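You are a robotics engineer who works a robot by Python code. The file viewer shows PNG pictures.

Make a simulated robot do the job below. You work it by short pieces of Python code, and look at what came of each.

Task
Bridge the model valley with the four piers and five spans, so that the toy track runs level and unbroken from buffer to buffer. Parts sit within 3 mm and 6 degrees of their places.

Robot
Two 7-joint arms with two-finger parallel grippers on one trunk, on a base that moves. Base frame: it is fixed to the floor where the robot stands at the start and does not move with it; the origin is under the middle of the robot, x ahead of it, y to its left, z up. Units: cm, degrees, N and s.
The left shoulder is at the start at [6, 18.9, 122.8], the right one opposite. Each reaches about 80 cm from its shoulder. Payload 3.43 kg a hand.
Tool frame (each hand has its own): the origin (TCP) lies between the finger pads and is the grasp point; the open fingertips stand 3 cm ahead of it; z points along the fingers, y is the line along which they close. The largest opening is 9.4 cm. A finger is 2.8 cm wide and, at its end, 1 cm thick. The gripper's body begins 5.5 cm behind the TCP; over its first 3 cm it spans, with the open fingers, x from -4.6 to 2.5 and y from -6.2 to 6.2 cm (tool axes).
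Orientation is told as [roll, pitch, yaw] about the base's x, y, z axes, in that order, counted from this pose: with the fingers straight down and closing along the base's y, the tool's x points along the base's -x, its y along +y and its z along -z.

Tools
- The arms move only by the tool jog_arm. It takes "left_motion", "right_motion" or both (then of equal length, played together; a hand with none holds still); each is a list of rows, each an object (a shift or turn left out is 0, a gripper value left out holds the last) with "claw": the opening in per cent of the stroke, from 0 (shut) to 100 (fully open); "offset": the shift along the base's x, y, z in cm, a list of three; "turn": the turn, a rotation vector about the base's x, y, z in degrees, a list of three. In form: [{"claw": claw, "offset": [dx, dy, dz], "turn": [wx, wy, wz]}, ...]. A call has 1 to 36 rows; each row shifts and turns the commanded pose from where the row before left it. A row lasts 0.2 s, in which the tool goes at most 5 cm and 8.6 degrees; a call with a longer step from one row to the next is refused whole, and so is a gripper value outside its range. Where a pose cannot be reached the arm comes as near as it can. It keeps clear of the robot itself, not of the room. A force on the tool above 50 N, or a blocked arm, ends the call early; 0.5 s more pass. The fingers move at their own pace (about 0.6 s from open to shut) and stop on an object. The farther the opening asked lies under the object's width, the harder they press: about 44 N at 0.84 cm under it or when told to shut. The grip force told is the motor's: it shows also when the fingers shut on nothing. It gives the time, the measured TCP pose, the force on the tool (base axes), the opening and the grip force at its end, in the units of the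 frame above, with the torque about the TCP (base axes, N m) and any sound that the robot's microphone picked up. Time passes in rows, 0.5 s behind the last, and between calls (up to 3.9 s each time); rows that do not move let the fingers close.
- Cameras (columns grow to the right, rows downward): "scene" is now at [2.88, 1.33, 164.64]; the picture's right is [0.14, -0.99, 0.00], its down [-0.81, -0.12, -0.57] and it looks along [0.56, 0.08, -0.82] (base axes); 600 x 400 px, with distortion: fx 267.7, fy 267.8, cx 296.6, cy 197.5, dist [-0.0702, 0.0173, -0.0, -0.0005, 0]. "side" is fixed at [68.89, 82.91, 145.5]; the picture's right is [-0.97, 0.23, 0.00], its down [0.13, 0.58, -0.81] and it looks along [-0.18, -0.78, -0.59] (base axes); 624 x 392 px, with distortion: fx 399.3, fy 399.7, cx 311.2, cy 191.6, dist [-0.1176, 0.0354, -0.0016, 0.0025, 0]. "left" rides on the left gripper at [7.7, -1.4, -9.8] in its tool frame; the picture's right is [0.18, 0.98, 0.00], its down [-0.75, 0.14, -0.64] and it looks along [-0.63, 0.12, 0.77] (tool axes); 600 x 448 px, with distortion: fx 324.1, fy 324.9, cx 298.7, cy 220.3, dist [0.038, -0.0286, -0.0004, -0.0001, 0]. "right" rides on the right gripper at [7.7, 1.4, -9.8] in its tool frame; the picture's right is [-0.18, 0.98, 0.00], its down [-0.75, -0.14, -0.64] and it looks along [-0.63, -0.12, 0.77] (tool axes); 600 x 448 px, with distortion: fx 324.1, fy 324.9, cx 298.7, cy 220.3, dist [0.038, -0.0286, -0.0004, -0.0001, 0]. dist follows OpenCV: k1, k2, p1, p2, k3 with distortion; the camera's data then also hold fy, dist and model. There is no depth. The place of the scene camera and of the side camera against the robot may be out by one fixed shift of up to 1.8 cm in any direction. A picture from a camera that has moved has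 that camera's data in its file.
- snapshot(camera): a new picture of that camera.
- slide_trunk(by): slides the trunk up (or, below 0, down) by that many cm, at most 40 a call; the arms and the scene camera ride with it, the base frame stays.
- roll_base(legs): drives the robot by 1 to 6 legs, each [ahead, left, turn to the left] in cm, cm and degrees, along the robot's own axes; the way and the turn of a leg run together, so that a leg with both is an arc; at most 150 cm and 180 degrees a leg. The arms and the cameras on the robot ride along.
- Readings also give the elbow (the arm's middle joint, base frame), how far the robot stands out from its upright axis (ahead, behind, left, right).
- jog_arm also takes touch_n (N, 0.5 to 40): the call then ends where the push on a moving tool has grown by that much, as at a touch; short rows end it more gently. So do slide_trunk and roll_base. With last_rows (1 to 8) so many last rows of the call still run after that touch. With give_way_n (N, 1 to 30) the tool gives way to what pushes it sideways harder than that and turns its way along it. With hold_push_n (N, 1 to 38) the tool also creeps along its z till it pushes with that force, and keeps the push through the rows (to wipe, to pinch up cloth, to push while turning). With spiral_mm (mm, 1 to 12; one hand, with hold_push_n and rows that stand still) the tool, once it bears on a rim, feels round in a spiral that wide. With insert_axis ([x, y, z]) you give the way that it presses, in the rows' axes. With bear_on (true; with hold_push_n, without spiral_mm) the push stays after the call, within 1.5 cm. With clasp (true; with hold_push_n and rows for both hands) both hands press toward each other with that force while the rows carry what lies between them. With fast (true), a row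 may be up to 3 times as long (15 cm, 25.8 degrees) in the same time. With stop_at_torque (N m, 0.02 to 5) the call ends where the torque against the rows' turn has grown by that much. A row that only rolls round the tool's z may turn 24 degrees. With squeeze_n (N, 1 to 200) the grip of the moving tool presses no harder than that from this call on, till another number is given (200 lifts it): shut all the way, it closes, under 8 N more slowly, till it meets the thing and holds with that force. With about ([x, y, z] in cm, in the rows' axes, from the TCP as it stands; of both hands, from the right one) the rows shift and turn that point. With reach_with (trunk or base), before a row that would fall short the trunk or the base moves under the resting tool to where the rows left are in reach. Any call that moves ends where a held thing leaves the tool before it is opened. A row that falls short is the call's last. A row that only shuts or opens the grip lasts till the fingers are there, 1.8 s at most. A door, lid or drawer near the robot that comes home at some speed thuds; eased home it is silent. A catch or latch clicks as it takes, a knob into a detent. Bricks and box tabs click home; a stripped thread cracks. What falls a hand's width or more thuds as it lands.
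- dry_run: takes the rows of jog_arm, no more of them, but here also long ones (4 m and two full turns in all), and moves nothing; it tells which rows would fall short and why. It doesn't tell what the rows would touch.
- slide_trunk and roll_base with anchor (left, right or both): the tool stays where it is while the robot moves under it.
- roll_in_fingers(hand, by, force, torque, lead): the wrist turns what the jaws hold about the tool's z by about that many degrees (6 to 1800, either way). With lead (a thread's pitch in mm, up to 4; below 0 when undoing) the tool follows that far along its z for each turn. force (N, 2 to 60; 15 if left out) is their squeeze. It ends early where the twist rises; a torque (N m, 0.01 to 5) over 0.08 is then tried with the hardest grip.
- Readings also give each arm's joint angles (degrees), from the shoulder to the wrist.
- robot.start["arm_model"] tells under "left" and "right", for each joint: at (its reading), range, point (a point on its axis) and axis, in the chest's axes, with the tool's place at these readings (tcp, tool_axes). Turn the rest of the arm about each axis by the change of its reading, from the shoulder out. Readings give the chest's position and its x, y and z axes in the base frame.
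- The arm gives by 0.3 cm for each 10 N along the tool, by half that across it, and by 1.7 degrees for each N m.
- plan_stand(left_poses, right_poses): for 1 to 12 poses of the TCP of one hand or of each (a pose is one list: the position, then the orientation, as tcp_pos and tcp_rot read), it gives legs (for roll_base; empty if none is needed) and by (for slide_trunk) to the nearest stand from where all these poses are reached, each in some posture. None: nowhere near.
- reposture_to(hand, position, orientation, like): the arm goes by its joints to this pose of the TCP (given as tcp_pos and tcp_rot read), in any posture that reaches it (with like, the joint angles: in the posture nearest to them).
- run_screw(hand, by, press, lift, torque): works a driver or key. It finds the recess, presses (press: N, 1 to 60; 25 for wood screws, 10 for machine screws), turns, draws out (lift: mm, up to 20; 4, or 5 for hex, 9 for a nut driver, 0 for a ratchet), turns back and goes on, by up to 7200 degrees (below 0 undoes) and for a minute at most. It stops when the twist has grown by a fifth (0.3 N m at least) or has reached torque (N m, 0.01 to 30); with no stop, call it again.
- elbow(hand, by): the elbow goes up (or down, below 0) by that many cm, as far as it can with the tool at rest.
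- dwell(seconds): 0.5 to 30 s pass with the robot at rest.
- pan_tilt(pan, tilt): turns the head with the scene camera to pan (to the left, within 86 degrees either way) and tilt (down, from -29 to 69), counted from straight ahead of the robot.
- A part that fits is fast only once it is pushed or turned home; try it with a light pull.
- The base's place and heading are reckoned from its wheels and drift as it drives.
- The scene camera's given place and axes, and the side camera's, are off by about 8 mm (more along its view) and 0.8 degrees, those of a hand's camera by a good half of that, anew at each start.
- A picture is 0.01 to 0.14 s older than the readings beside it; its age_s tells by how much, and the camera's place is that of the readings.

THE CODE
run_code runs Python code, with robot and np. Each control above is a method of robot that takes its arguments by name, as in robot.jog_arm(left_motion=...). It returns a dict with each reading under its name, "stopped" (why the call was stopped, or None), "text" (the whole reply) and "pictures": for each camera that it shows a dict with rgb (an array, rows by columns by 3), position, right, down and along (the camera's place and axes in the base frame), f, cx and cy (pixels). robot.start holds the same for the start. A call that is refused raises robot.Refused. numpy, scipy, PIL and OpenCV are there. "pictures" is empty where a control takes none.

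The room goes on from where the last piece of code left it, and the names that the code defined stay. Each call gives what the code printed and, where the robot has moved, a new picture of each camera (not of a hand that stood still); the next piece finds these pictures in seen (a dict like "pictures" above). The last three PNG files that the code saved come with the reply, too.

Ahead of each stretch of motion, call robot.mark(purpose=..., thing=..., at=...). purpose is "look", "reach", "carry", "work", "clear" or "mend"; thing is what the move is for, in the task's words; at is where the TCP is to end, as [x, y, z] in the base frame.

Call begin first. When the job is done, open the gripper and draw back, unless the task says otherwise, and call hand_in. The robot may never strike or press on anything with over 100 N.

Request:
begin()

```text
The code runs in /workdir/runs/start0.
t: 0.0
left_tcp_pos: [41.13, 25.21, 117.6]
left_tcp_rot: [0.0, 0.1, 0.0]
left_force: [-0.1, -0.2, 0.4]
left_torque: [0.04, -0.02, 0.01]
left_gripper_width: 9.42
left_finger_force: 0.1
left_joint angles: [10.2, 13.9, 4.6, 109.6, 0.0, 51.9, -10.2]
left_elbow: [18.21, 20.86, 152.11]
right_tcp_pos: [33.38, -10.6, 117.34]
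right_tcp_rot: [-0.1, 0.1, 0.0]
right_force: [0.0, -0.2, 0.8]
right_torque: [0.01, -0.02, 0.03]
right_gripper_width: 9.41
right_finger_force: 0.0
right_joint angles: [-16.8, -0.8, 11.4, 121.6, 0.0, 47.8, 16.8]
right_elbow: [11.73, -17.15, 153.75]
trunk travel left (down, up): [-80.0, 19.0]
robot x, y, heading: [-0.11, 0.03, 0.0]
stands out: [45.8, 23.0, 31.4, 27.0]
chest position: [0.13, 0.03, 122.87]
chest axes: [[1.0, 0.0, -0.001], [0.0, 1.0, -0.0003], [0.001, 0.0003, 1.0]]
head pan, tilt: [8.3, 55.2]
at 0 s; pictures: scene, right, left, side
```

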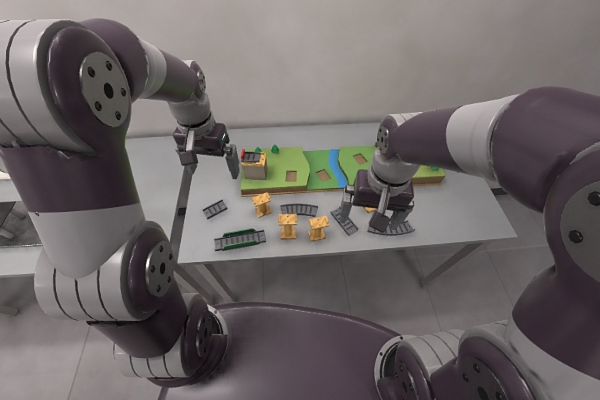

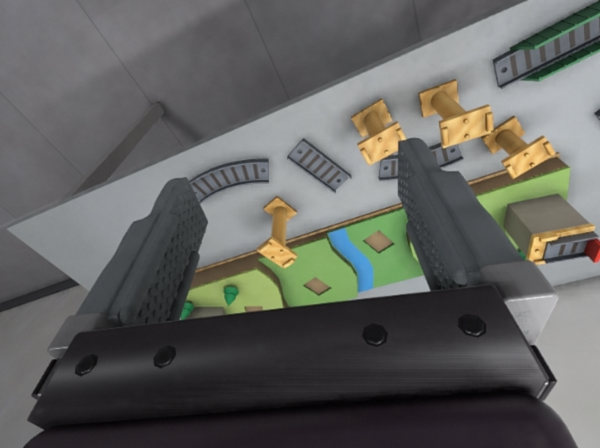

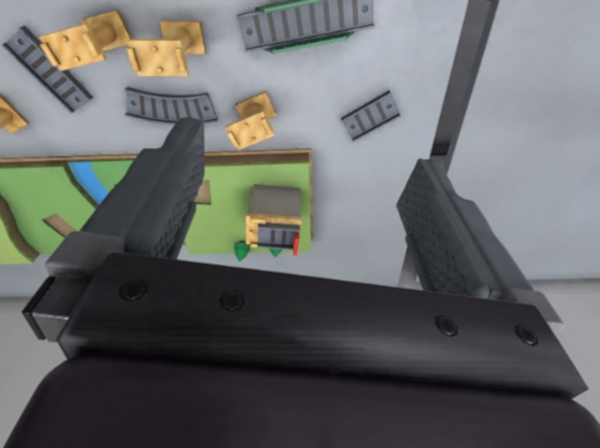

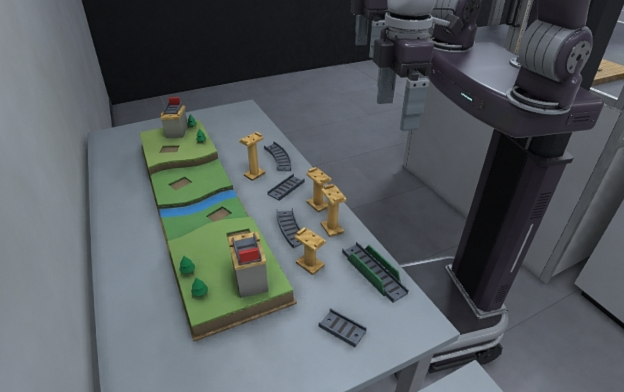

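```python
import cv2, numpy as np, os, pickle
from PIL import Image
S=robot.start
print(S.keys())
for k,v in S['pictures'].items():
    print(k,{a:(b if a!='rgb' else b.shape) for a,b in v.items()})
print(S['arm_model'])
def crop(p,x0,y0,x1,y1,s,name):
    im=Image.fromarray(p['rgb'][y0:y1,x0:x1]).resize(((x1-x0)*s,(y1-y0)*s),Image.BICUBIC)
    im.save(name)
P0=S['pictures']
crop(P0['scene'],190,130,460,270,5,'a.png')
crop(P0['side'],120,80,420,360,4,'b.png')
crop(P0['left'],0,0,420,280,3,'c.png')
print(os.getcwd())
```

```text
dict_keys(['stopped', 'text', 't', 'left_tcp_pos', 'left_tcp_rot', 'left_force', 'left_torque', 'left_gripper_width', 'left_finger_force', 'left_joint angles', 'left_elbow', 'right_tcp_pos', 'right_tcp_rot', 'right_force', 'right_torque', 'right_gripper_width', 'right_finger_force', 'right_joint angles', 'right_elbow', 'trunk travel left (down, up)', 'robot x, y, heading', 'stands out', 'chest position', 'chest axes', 'head pan, tilt', 'pictures', 'arm_model'])
scene {'position': array([  2.88,   1.33, 164.64]), 'right': array([ 1.443e-01, -9.895e-01,  2.000e-04]), 'down': array([-0.8134, -0.1187, -0.5695]), 'along': array([ 0.5635,  0.082 , -0.822 ]), 'f': 267.7, 'cx': 296.6, 'cy': 197.5, 'fy': 267.8, 'dist': array([-0.0702,  0.0173, -0.    , -0.0005,  0.    ]), 'model': 'radial', 'age_s': 0.035, 'rgb': (400, 600, 3)}
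right {'position': array([ 25.71,  -9.12, 127.14]), 'right': array([ 1.828e-01,  9.831e-01, -3.000e-04]), 'down': array([ 0.7538, -0.14  ,  0.6419]), 'along': array([ 0.6311, -0.1176, -0.7668]), 'f': 324.1, 'cx': 298.7, 'cy': 220.3, 'fy': 324.9, 'dist': array([ 0.038 , -0.0286, -0.0004, -0.0001,  0.    ]), 'model': 'radial', 'age_s': 0.029, 'rgb': (448, 600, 3)}
left {'position': array([ 33.52,  23.8 , 127.55]), 'right': array([-1.850e-01,  9.827e-01,  3.000e-04]), 'down': array([0.7534, 0.1417, 0.6421]), 'along': array([ 0.631 ,  0.119 , -0.7667]), 'f': 324.1, 'cx': 298.7, 'cy': 220.3, 'fy': 324.9, 'dist': array([ 0.038 , -0.0286, -0.0004, -0.0001,  0.    ]), 'model': 'radial', 'age_s': 0.038, 'rgb': (448, 600, 3)}
side {'position': array([ 68.89,  82.91, 145.5 ]), 'right': array([-0.9741,  0.2259,  0.    ]), 'down': array([ 0.1339,  0.5773, -0.8055]), 'along': array([-0.182 , -0.7847, -0.5926]), 'f': 399.3, 'cx': 311.2, 'cy': 191.6, 'fy': 399.7, 'dist': array([-0.1176,  0.0354, -0.0016,  0.0025,  0.    ]), 'model': 'radial', 'age_s': 0.098, 'rgb': (392, 624, 3)}
{'left': {'at': [10.15, 13.91, 4.61, 109.6, 0.0, 51.88, -10.15], 'range': [[-129.0, 129.0], [-18.0, 155.0], [-26.0, 95.0], [2.0, 147.0], [-164.0, 164.0], [-115.0, 55.0], [-172.0, 172.0]], 'point': [[5.88, 18.84, -9.95], [5.87, 18.84, 0.05], [9.61, 19.51, 15.47], [17.8, 20.97, 29.43], [26.61, 22.55, 26.82], [40.87, 25.1, 15.48], [40.87, 25.11, 8.48]], 'axis': [[-0.001, -0.0003, 1.0], [-0.1763, 0.9843, 0.0002], [-0.1763, 0.9843, 0.0002], [-0.1763, 0.9843, 0.0002], [-0.775, -0.1389, 0.6165], [-0.1763, 0.9843, 0.0002], [-0.0011, -0.0004, 1.0]], 'slides': [False, False, False, False, False, False, False], 'tcp': [40.89, 25.11, -5.02], 'tool_axes': [[-1.0, 0.0, -0.0011], [0.0, 1.0, 0.0004], [0.0011, 0.0004, -1.0]]},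 'right': {'at': [-16.84, -0.82, 11.44, 121.58, 0.0, 47.8, 16.84], 'range': [[-129.0, 129.0], [-18.0, 155.0], [-26.0, 95.0], [2.0, 147.0], [-164.0, 164.0], [-115.0, 55.0], [-172.0, 172.0]], 'point': [[5.88, -18.92, -9.96], [5.87, -18.93, 0.04], [5.64, -19.0, 15.91], [11.69, -17.17, 30.89], [20.05, -14.63, 27.65], [33.11, -10.68, 15.31], [33.12, -10.68, 8.31]], 'axis': [[0.001, 0.0003, -1.0], [-0.2898, 0.9571, 0.0], [-0.2898, 0.9571, 0.0], [-0.2898, 0.9571, 0.0], [0.7097, 0.2149, -0.6709], [-0.2898, 0.9571, 0.0], [0.0011, 0.0003, -1.0]], 'slides': [False, False, False, False, False, False, False], 'tcp': [33.13, -10.67, -5.19], 'tool_axes': [[-1.0, -0.0001, -0.0011], [-0.0001, 1.0, 0.0003], [0.0011, 0.0003, -1.0]]}}
/workdir/runs/start0
at 0 s; pictures: a.png, b.png, c.png
```

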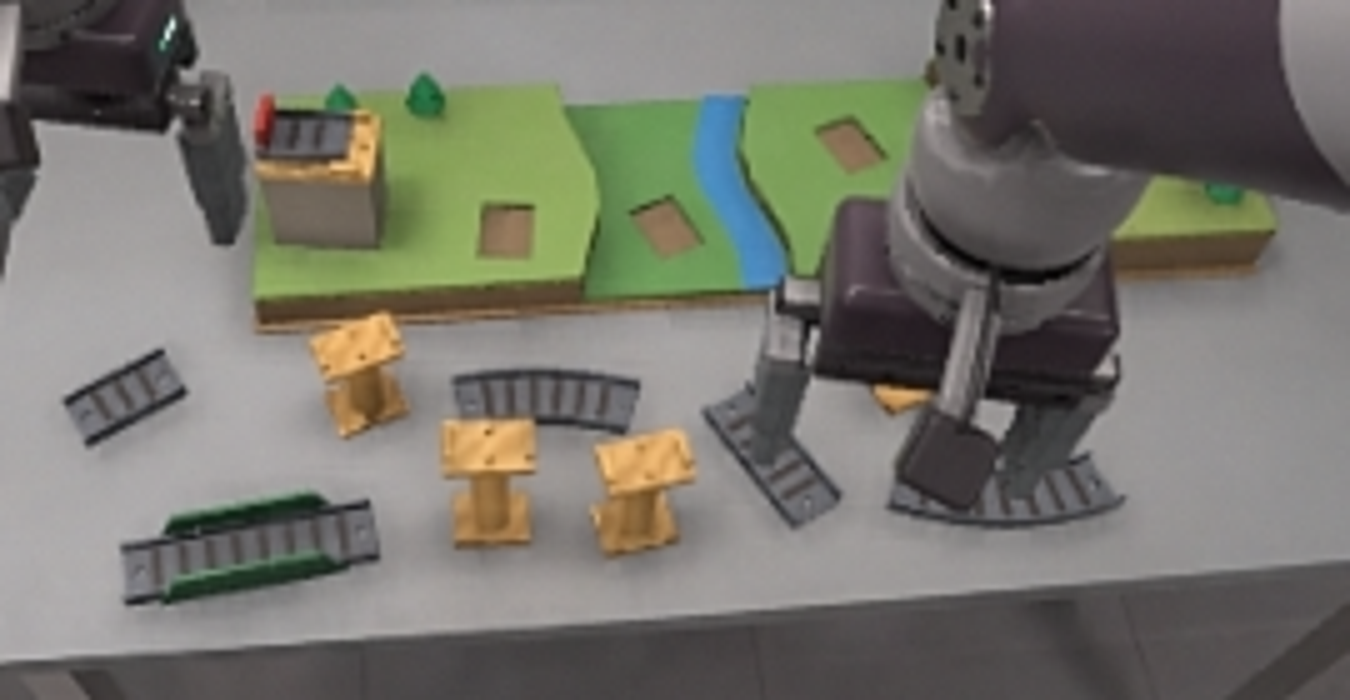

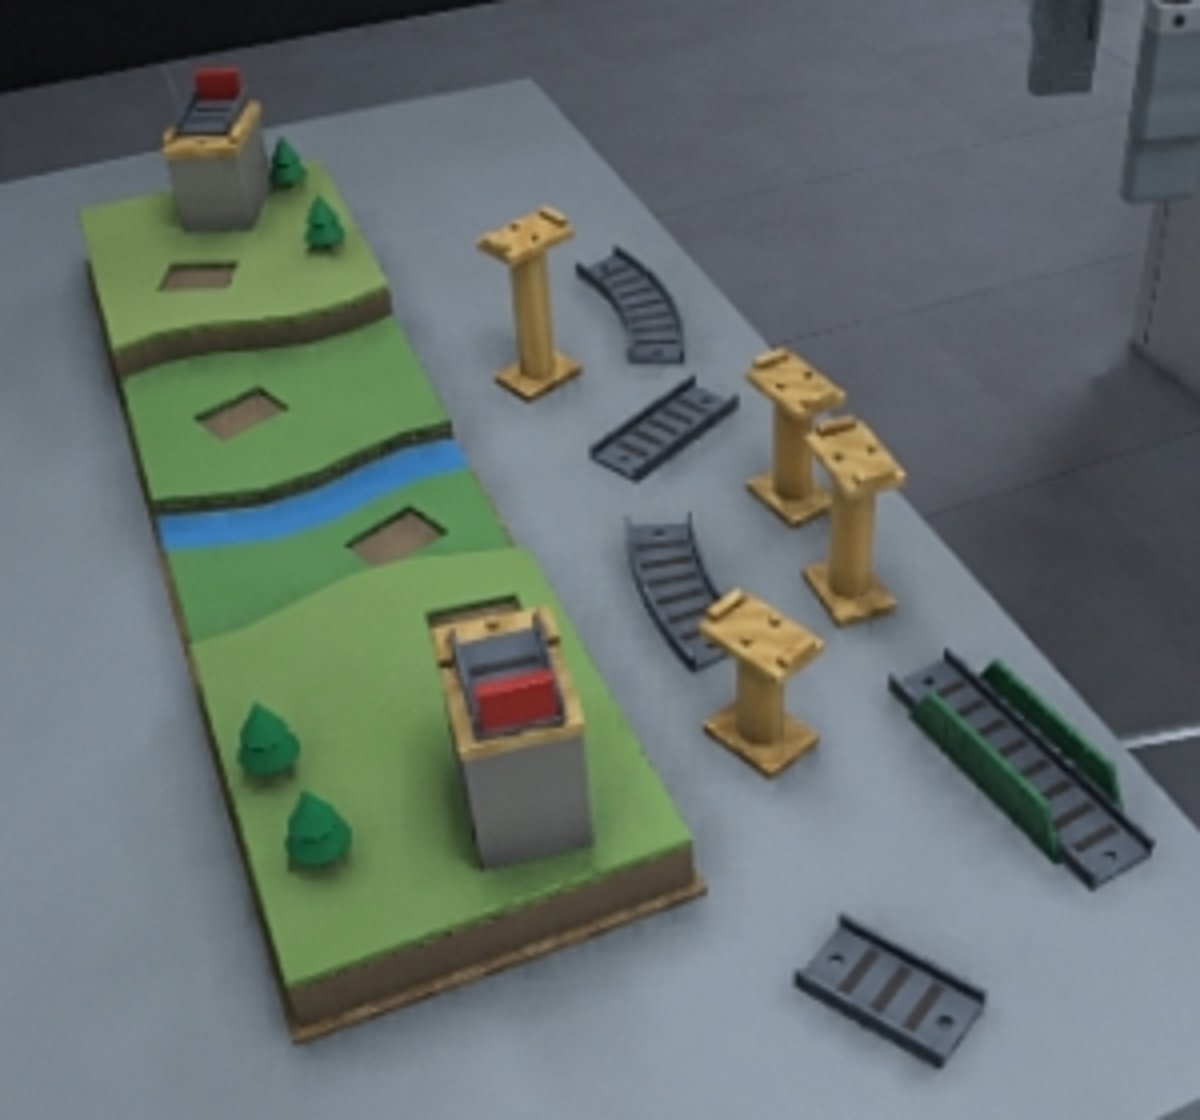

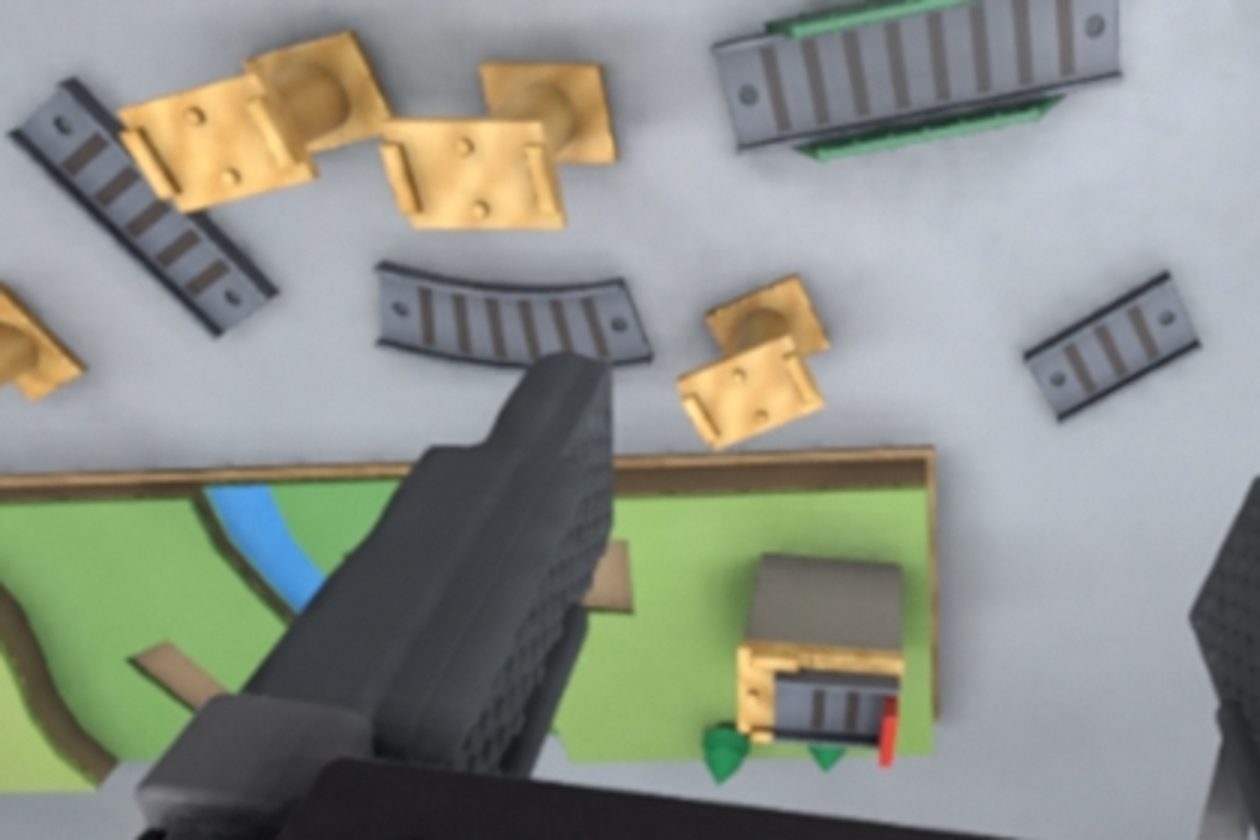

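```python
crop(P0['right'],170,60,420,320,5,'a.png')
crop(P0['right'],350,0,600,290,5,'b.png')
crop(P0['side'],130,85,310,235,8,'c.png')
```

```text
at 0 s; pictures: a.png, b.png, c.png
```

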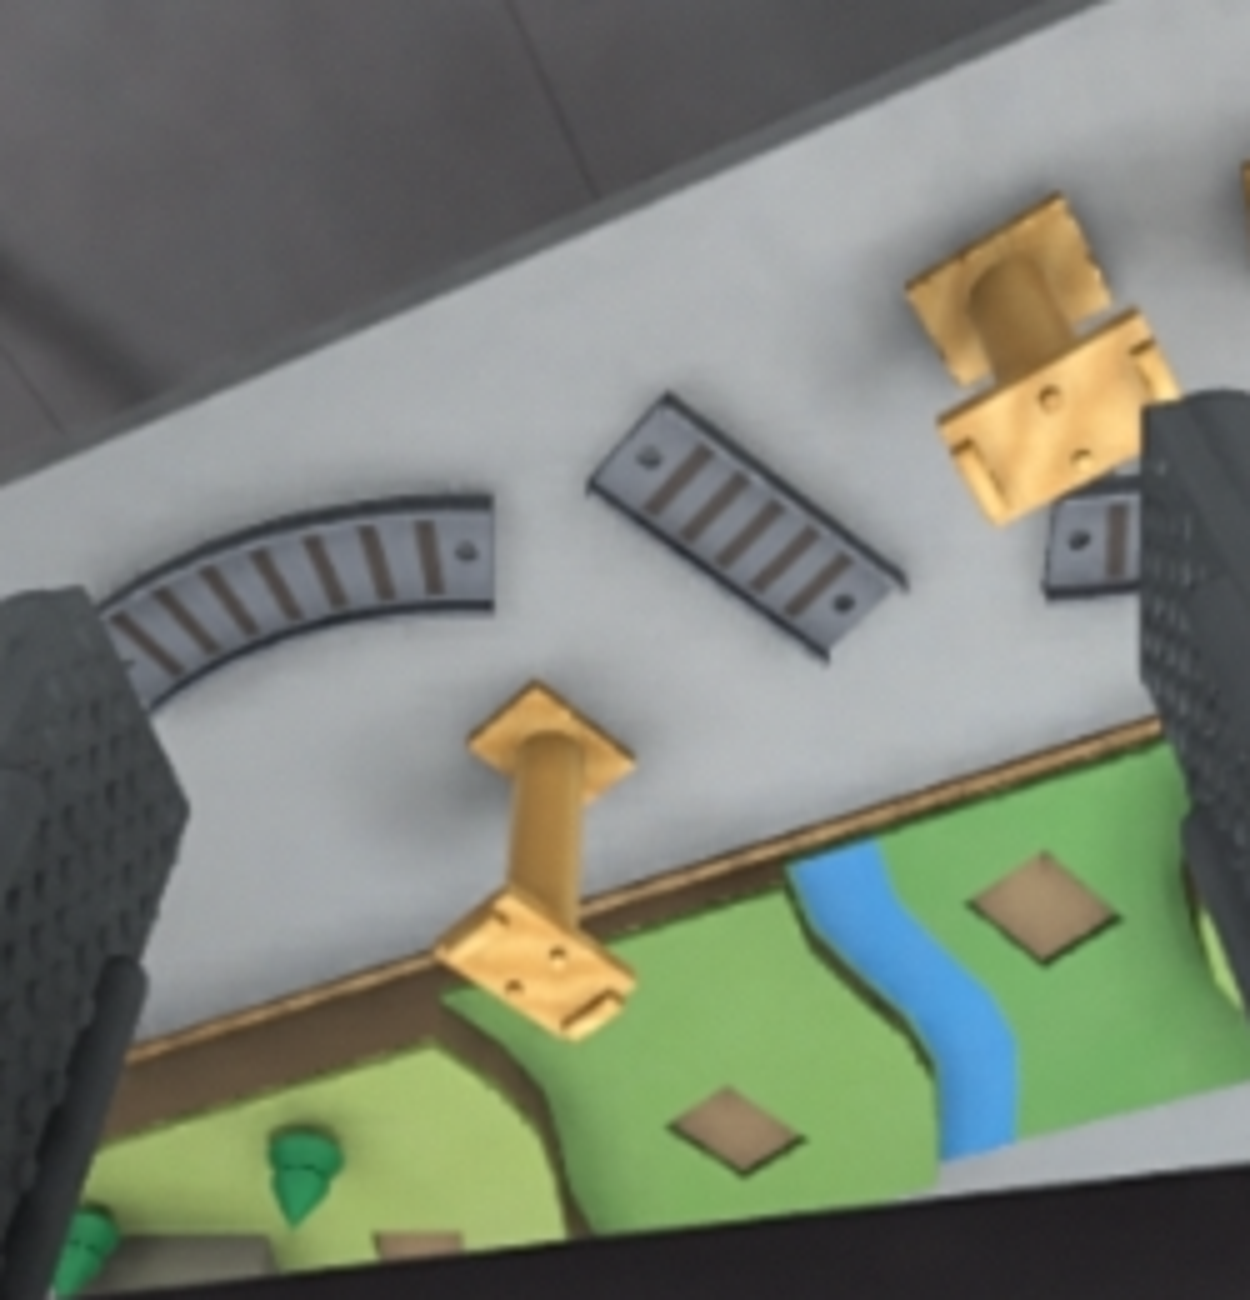

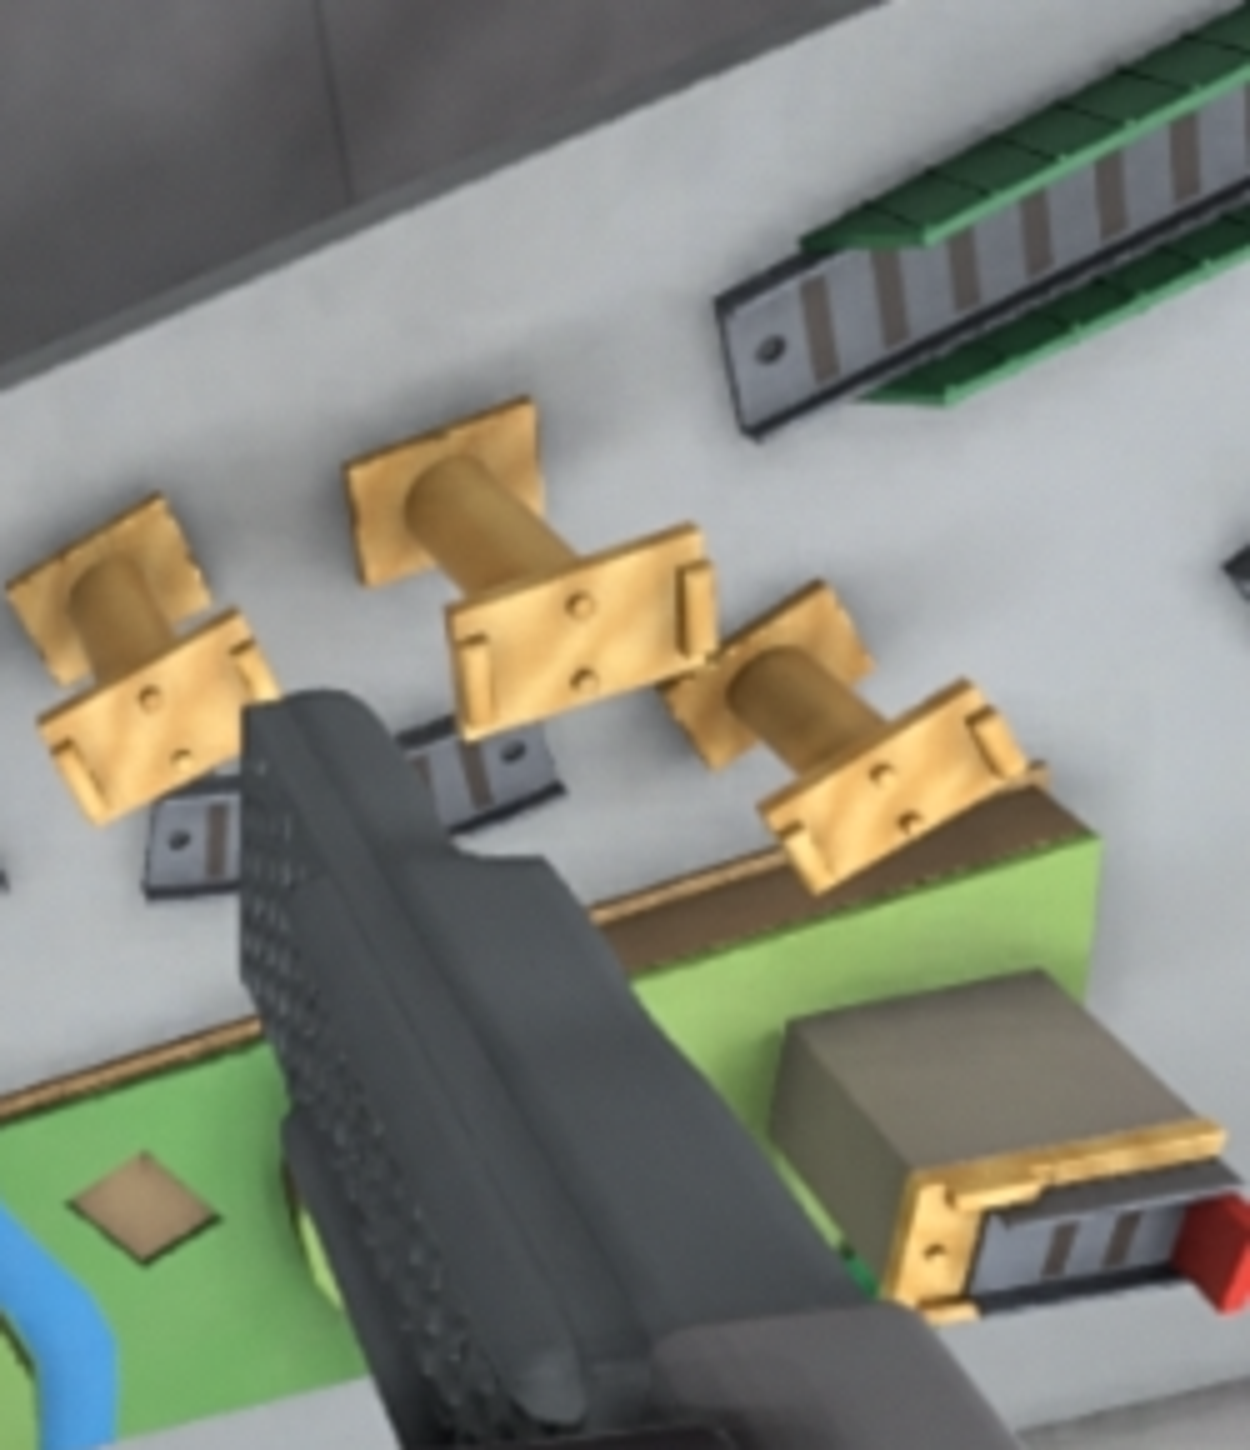

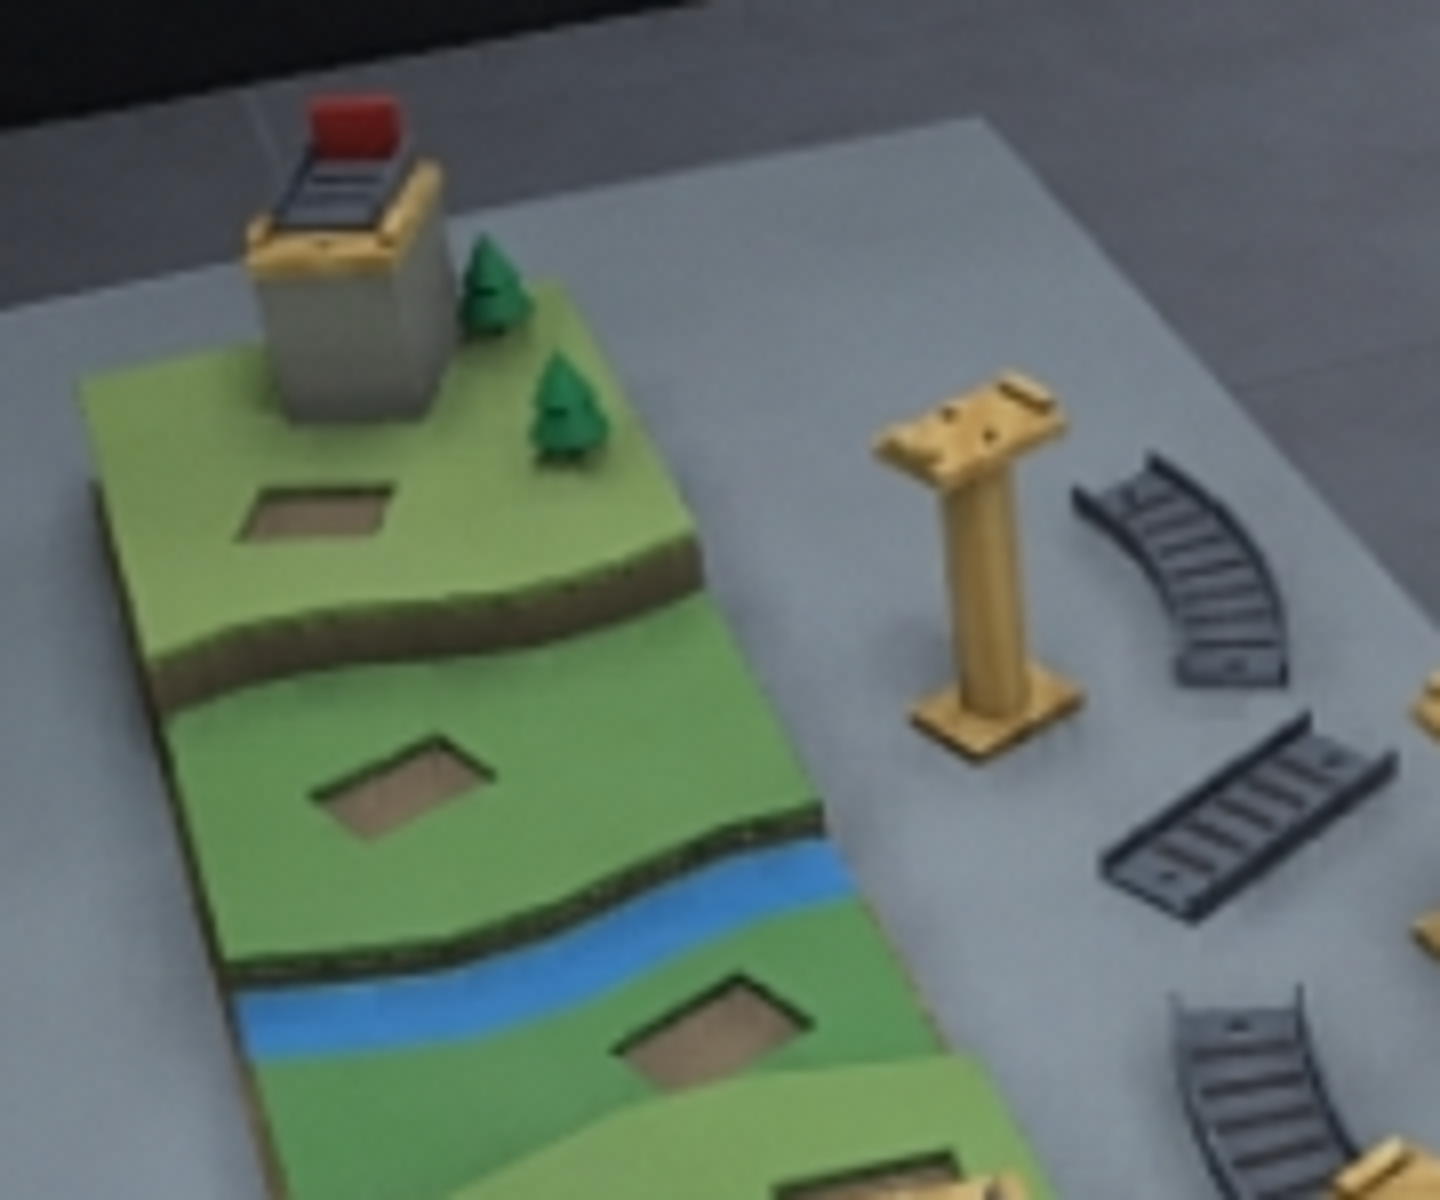

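```python
from scipy.spatial.transform import Rotation as Rot
from scipy.optimize import least_squares
from PIL import ImageDraw
def snap(cam,n=4):
    ps=[robot.snapshot(camera=cam) for i in range(n)]
    p=dict(ps[-1]['pictures'][cam])
    p['rgb']=np.clip(np.mean([q['pictures'][cam]['rgb'].astype(float) for q in ps],0)+.5,0,255).astype(np.uint8)
    p['read']={k:v for k,v in ps[-1].items() if k not in('pictures',)}
    p['cam']=cam
    return p
V={}
for c in ['scene','side','left','right']:
    V[c+'0']=snap(c,6)
    print(c,V[c+'0']['position'],V[c+'0']['along'])
print(V['left0']['read'])
def zoom(p,x0,y0,x1,y1,s,name=None,marks=None,lines=None,tick=10,gain=1.0):
    rgb=np.clip(p['rgb'].astype(float)*gain,0,255).astype(np.uint8)
    im=Image.fromarray(rgb).crop((x0,y0,x1,y1)).resize(((x1-x0)*s,(y1-y0)*s),Image.LANCZOS)
    d=ImageDraw.Draw(im)
    f=lambda u,v:((u-x0+.5)*s-.5,(v-y0+.5)*s-.5)
    for u in range((x0//tick+1)*tick,x1,tick):
        X=f(u,0)[0]; d.line([X,0,X,6],fill=(255,255,0)); d.text((X+2,6),str(u),fill=(255,255,0))
    for v in range((y0//tick+1)*tick,y1,tick):
        Y=f(0,v)[1]; d.line([0,Y,6,Y],fill=(255,255,0)); d.text((8,Y-5),str(v),fill=(255,255,0))
    if lines:
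        for L in lines:
            d.line([f(*q) for q in L],fill=(255,0,255),width=1)
    if marks:
        for n,(u,v) in marks.items():
            X,Y=f(u,v); d.line([X-4,Y,X+4,Y],fill=(255,0,0)); d.line([X,Y-4,X,Y+4],fill=(255,0,0)); d.text((X+4,Y+2),n,fill=(255,0,0))
    if name: im.save(name)
    return im
zoom(V['scene0'],195,135,335,260,10,'a.png')
zoom(V['side0'],220,150,415,355,7,'b.png',gain=1.3)
zoom(V['scene0'],310,135,450,245,10,'c.png')
```

```text
scene [  2.88   1.33 164.64] [ 0.5635  0.082  -0.822 ]
side [ 68.89  82.91 145.5 ] [-0.182  -0.7847 -0.5926]
left [ 33.52  23.8  127.55] [ 0.631   0.119  -0.7667]
right [ 25.71  -9.12 127.14] [ 0.6311 -0.1176 -0.7668]
{'stopped': None, 'text': 'taken', 'taken': ''}
at 0 s; pictures: a.png, b.png, c.png
```

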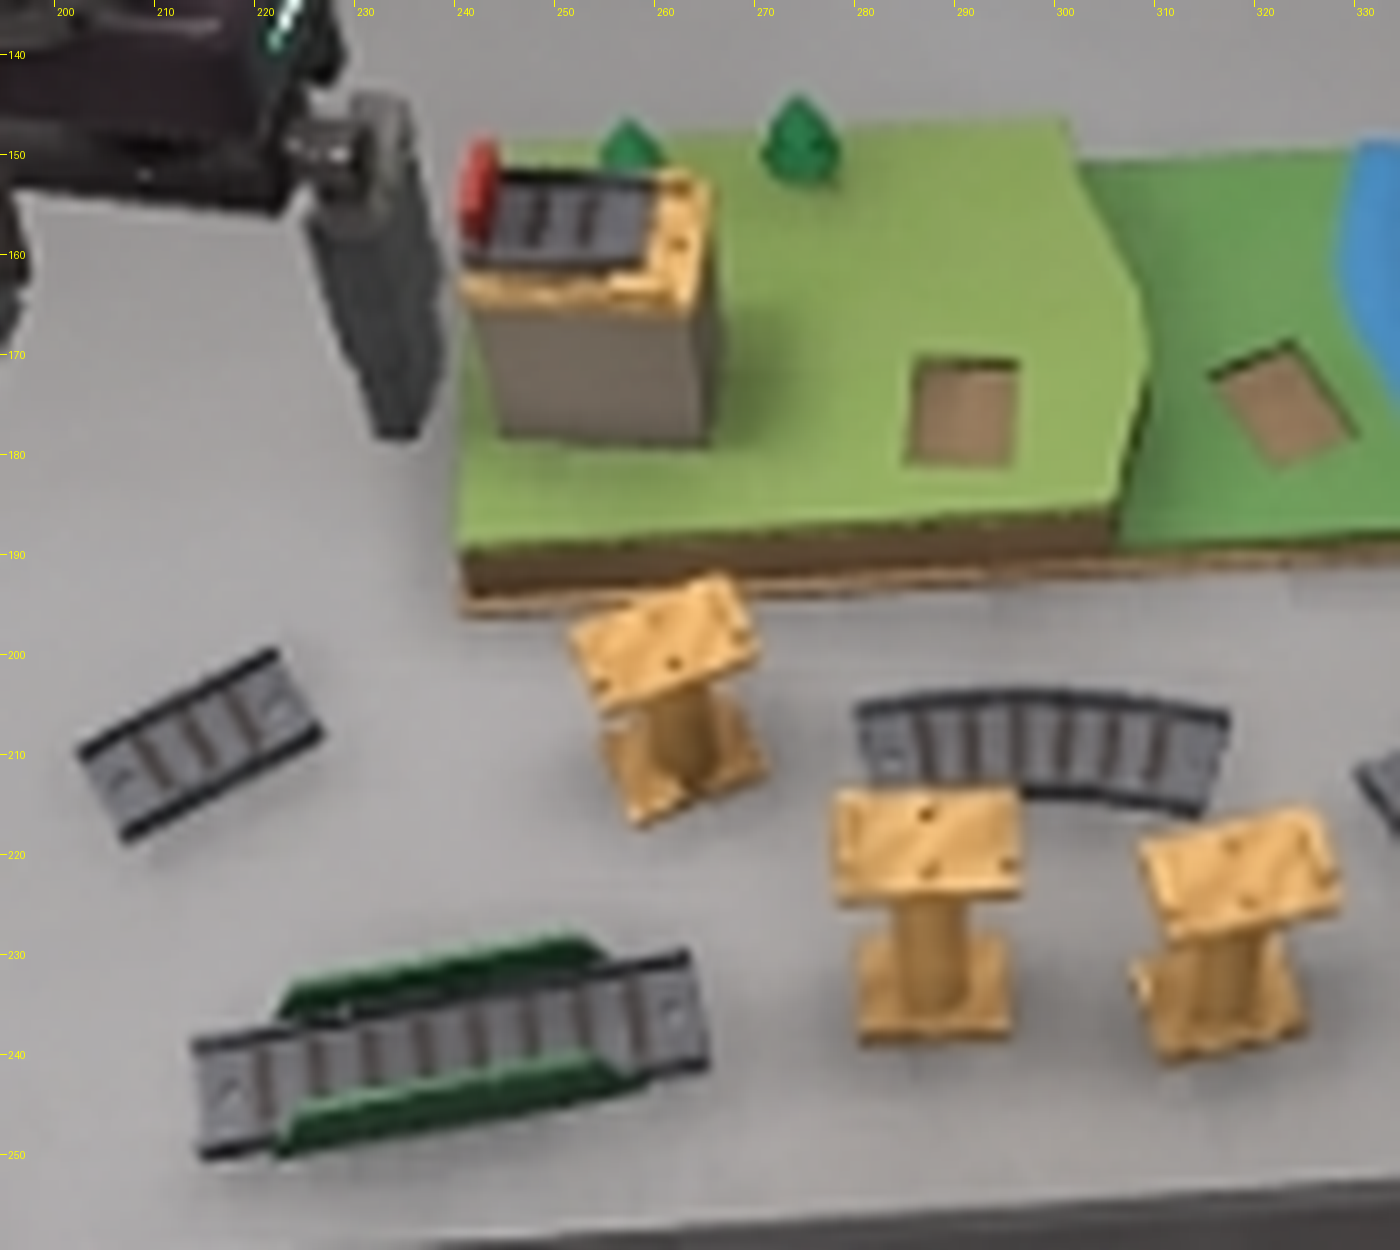

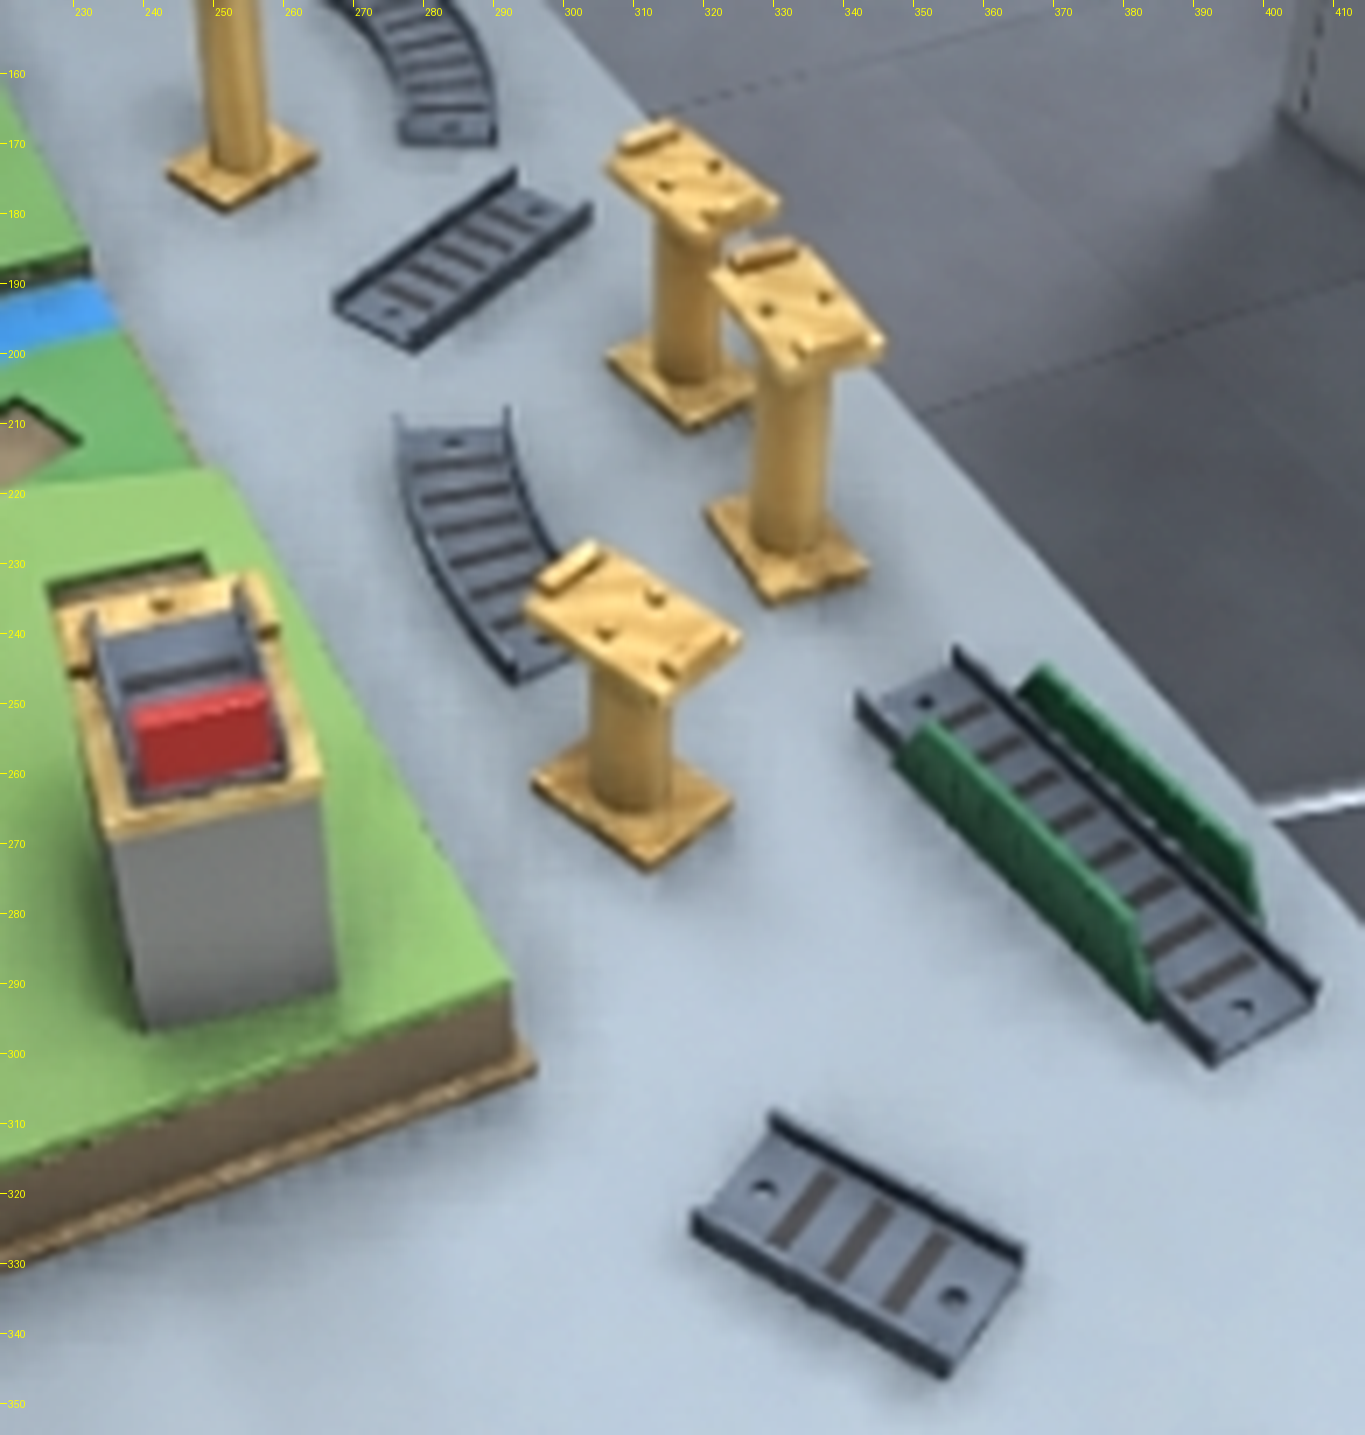

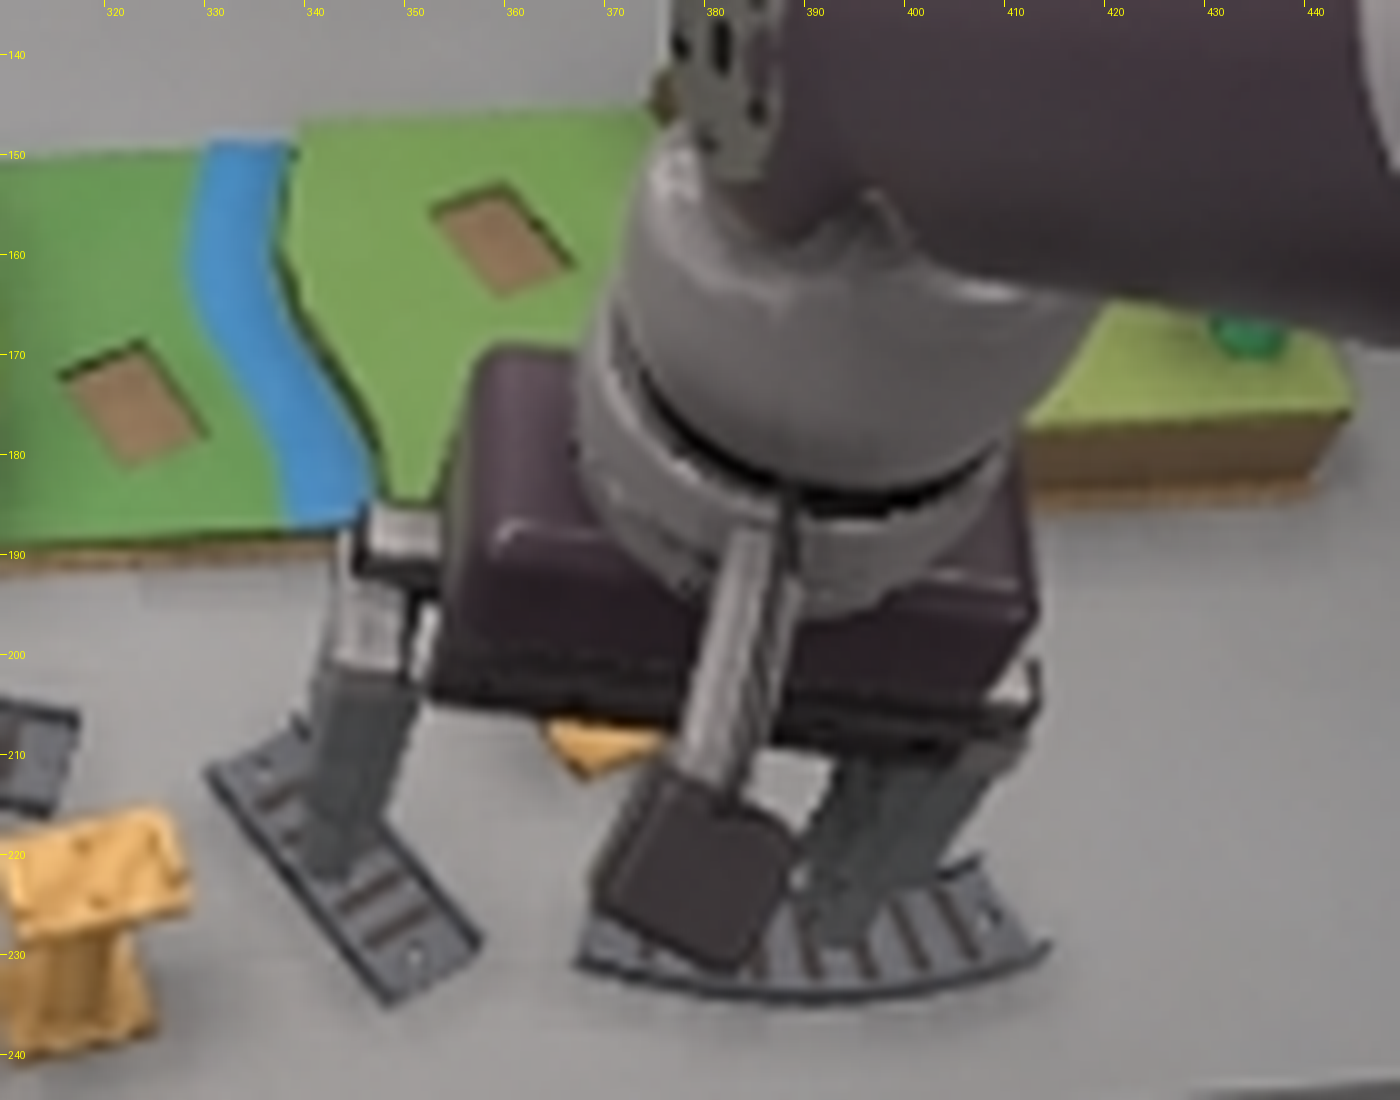

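```python
zoom(V['left0'],0,0,220,130,7,'a.png')
zoom(V['left0'],200,0,410,270,5,'b.png')
zoom(V['side0'],135,88,300,232,8,'c.png',gain=1.3)
```

```text
at 0 s; pictures: a.png, b.png, c.png
```

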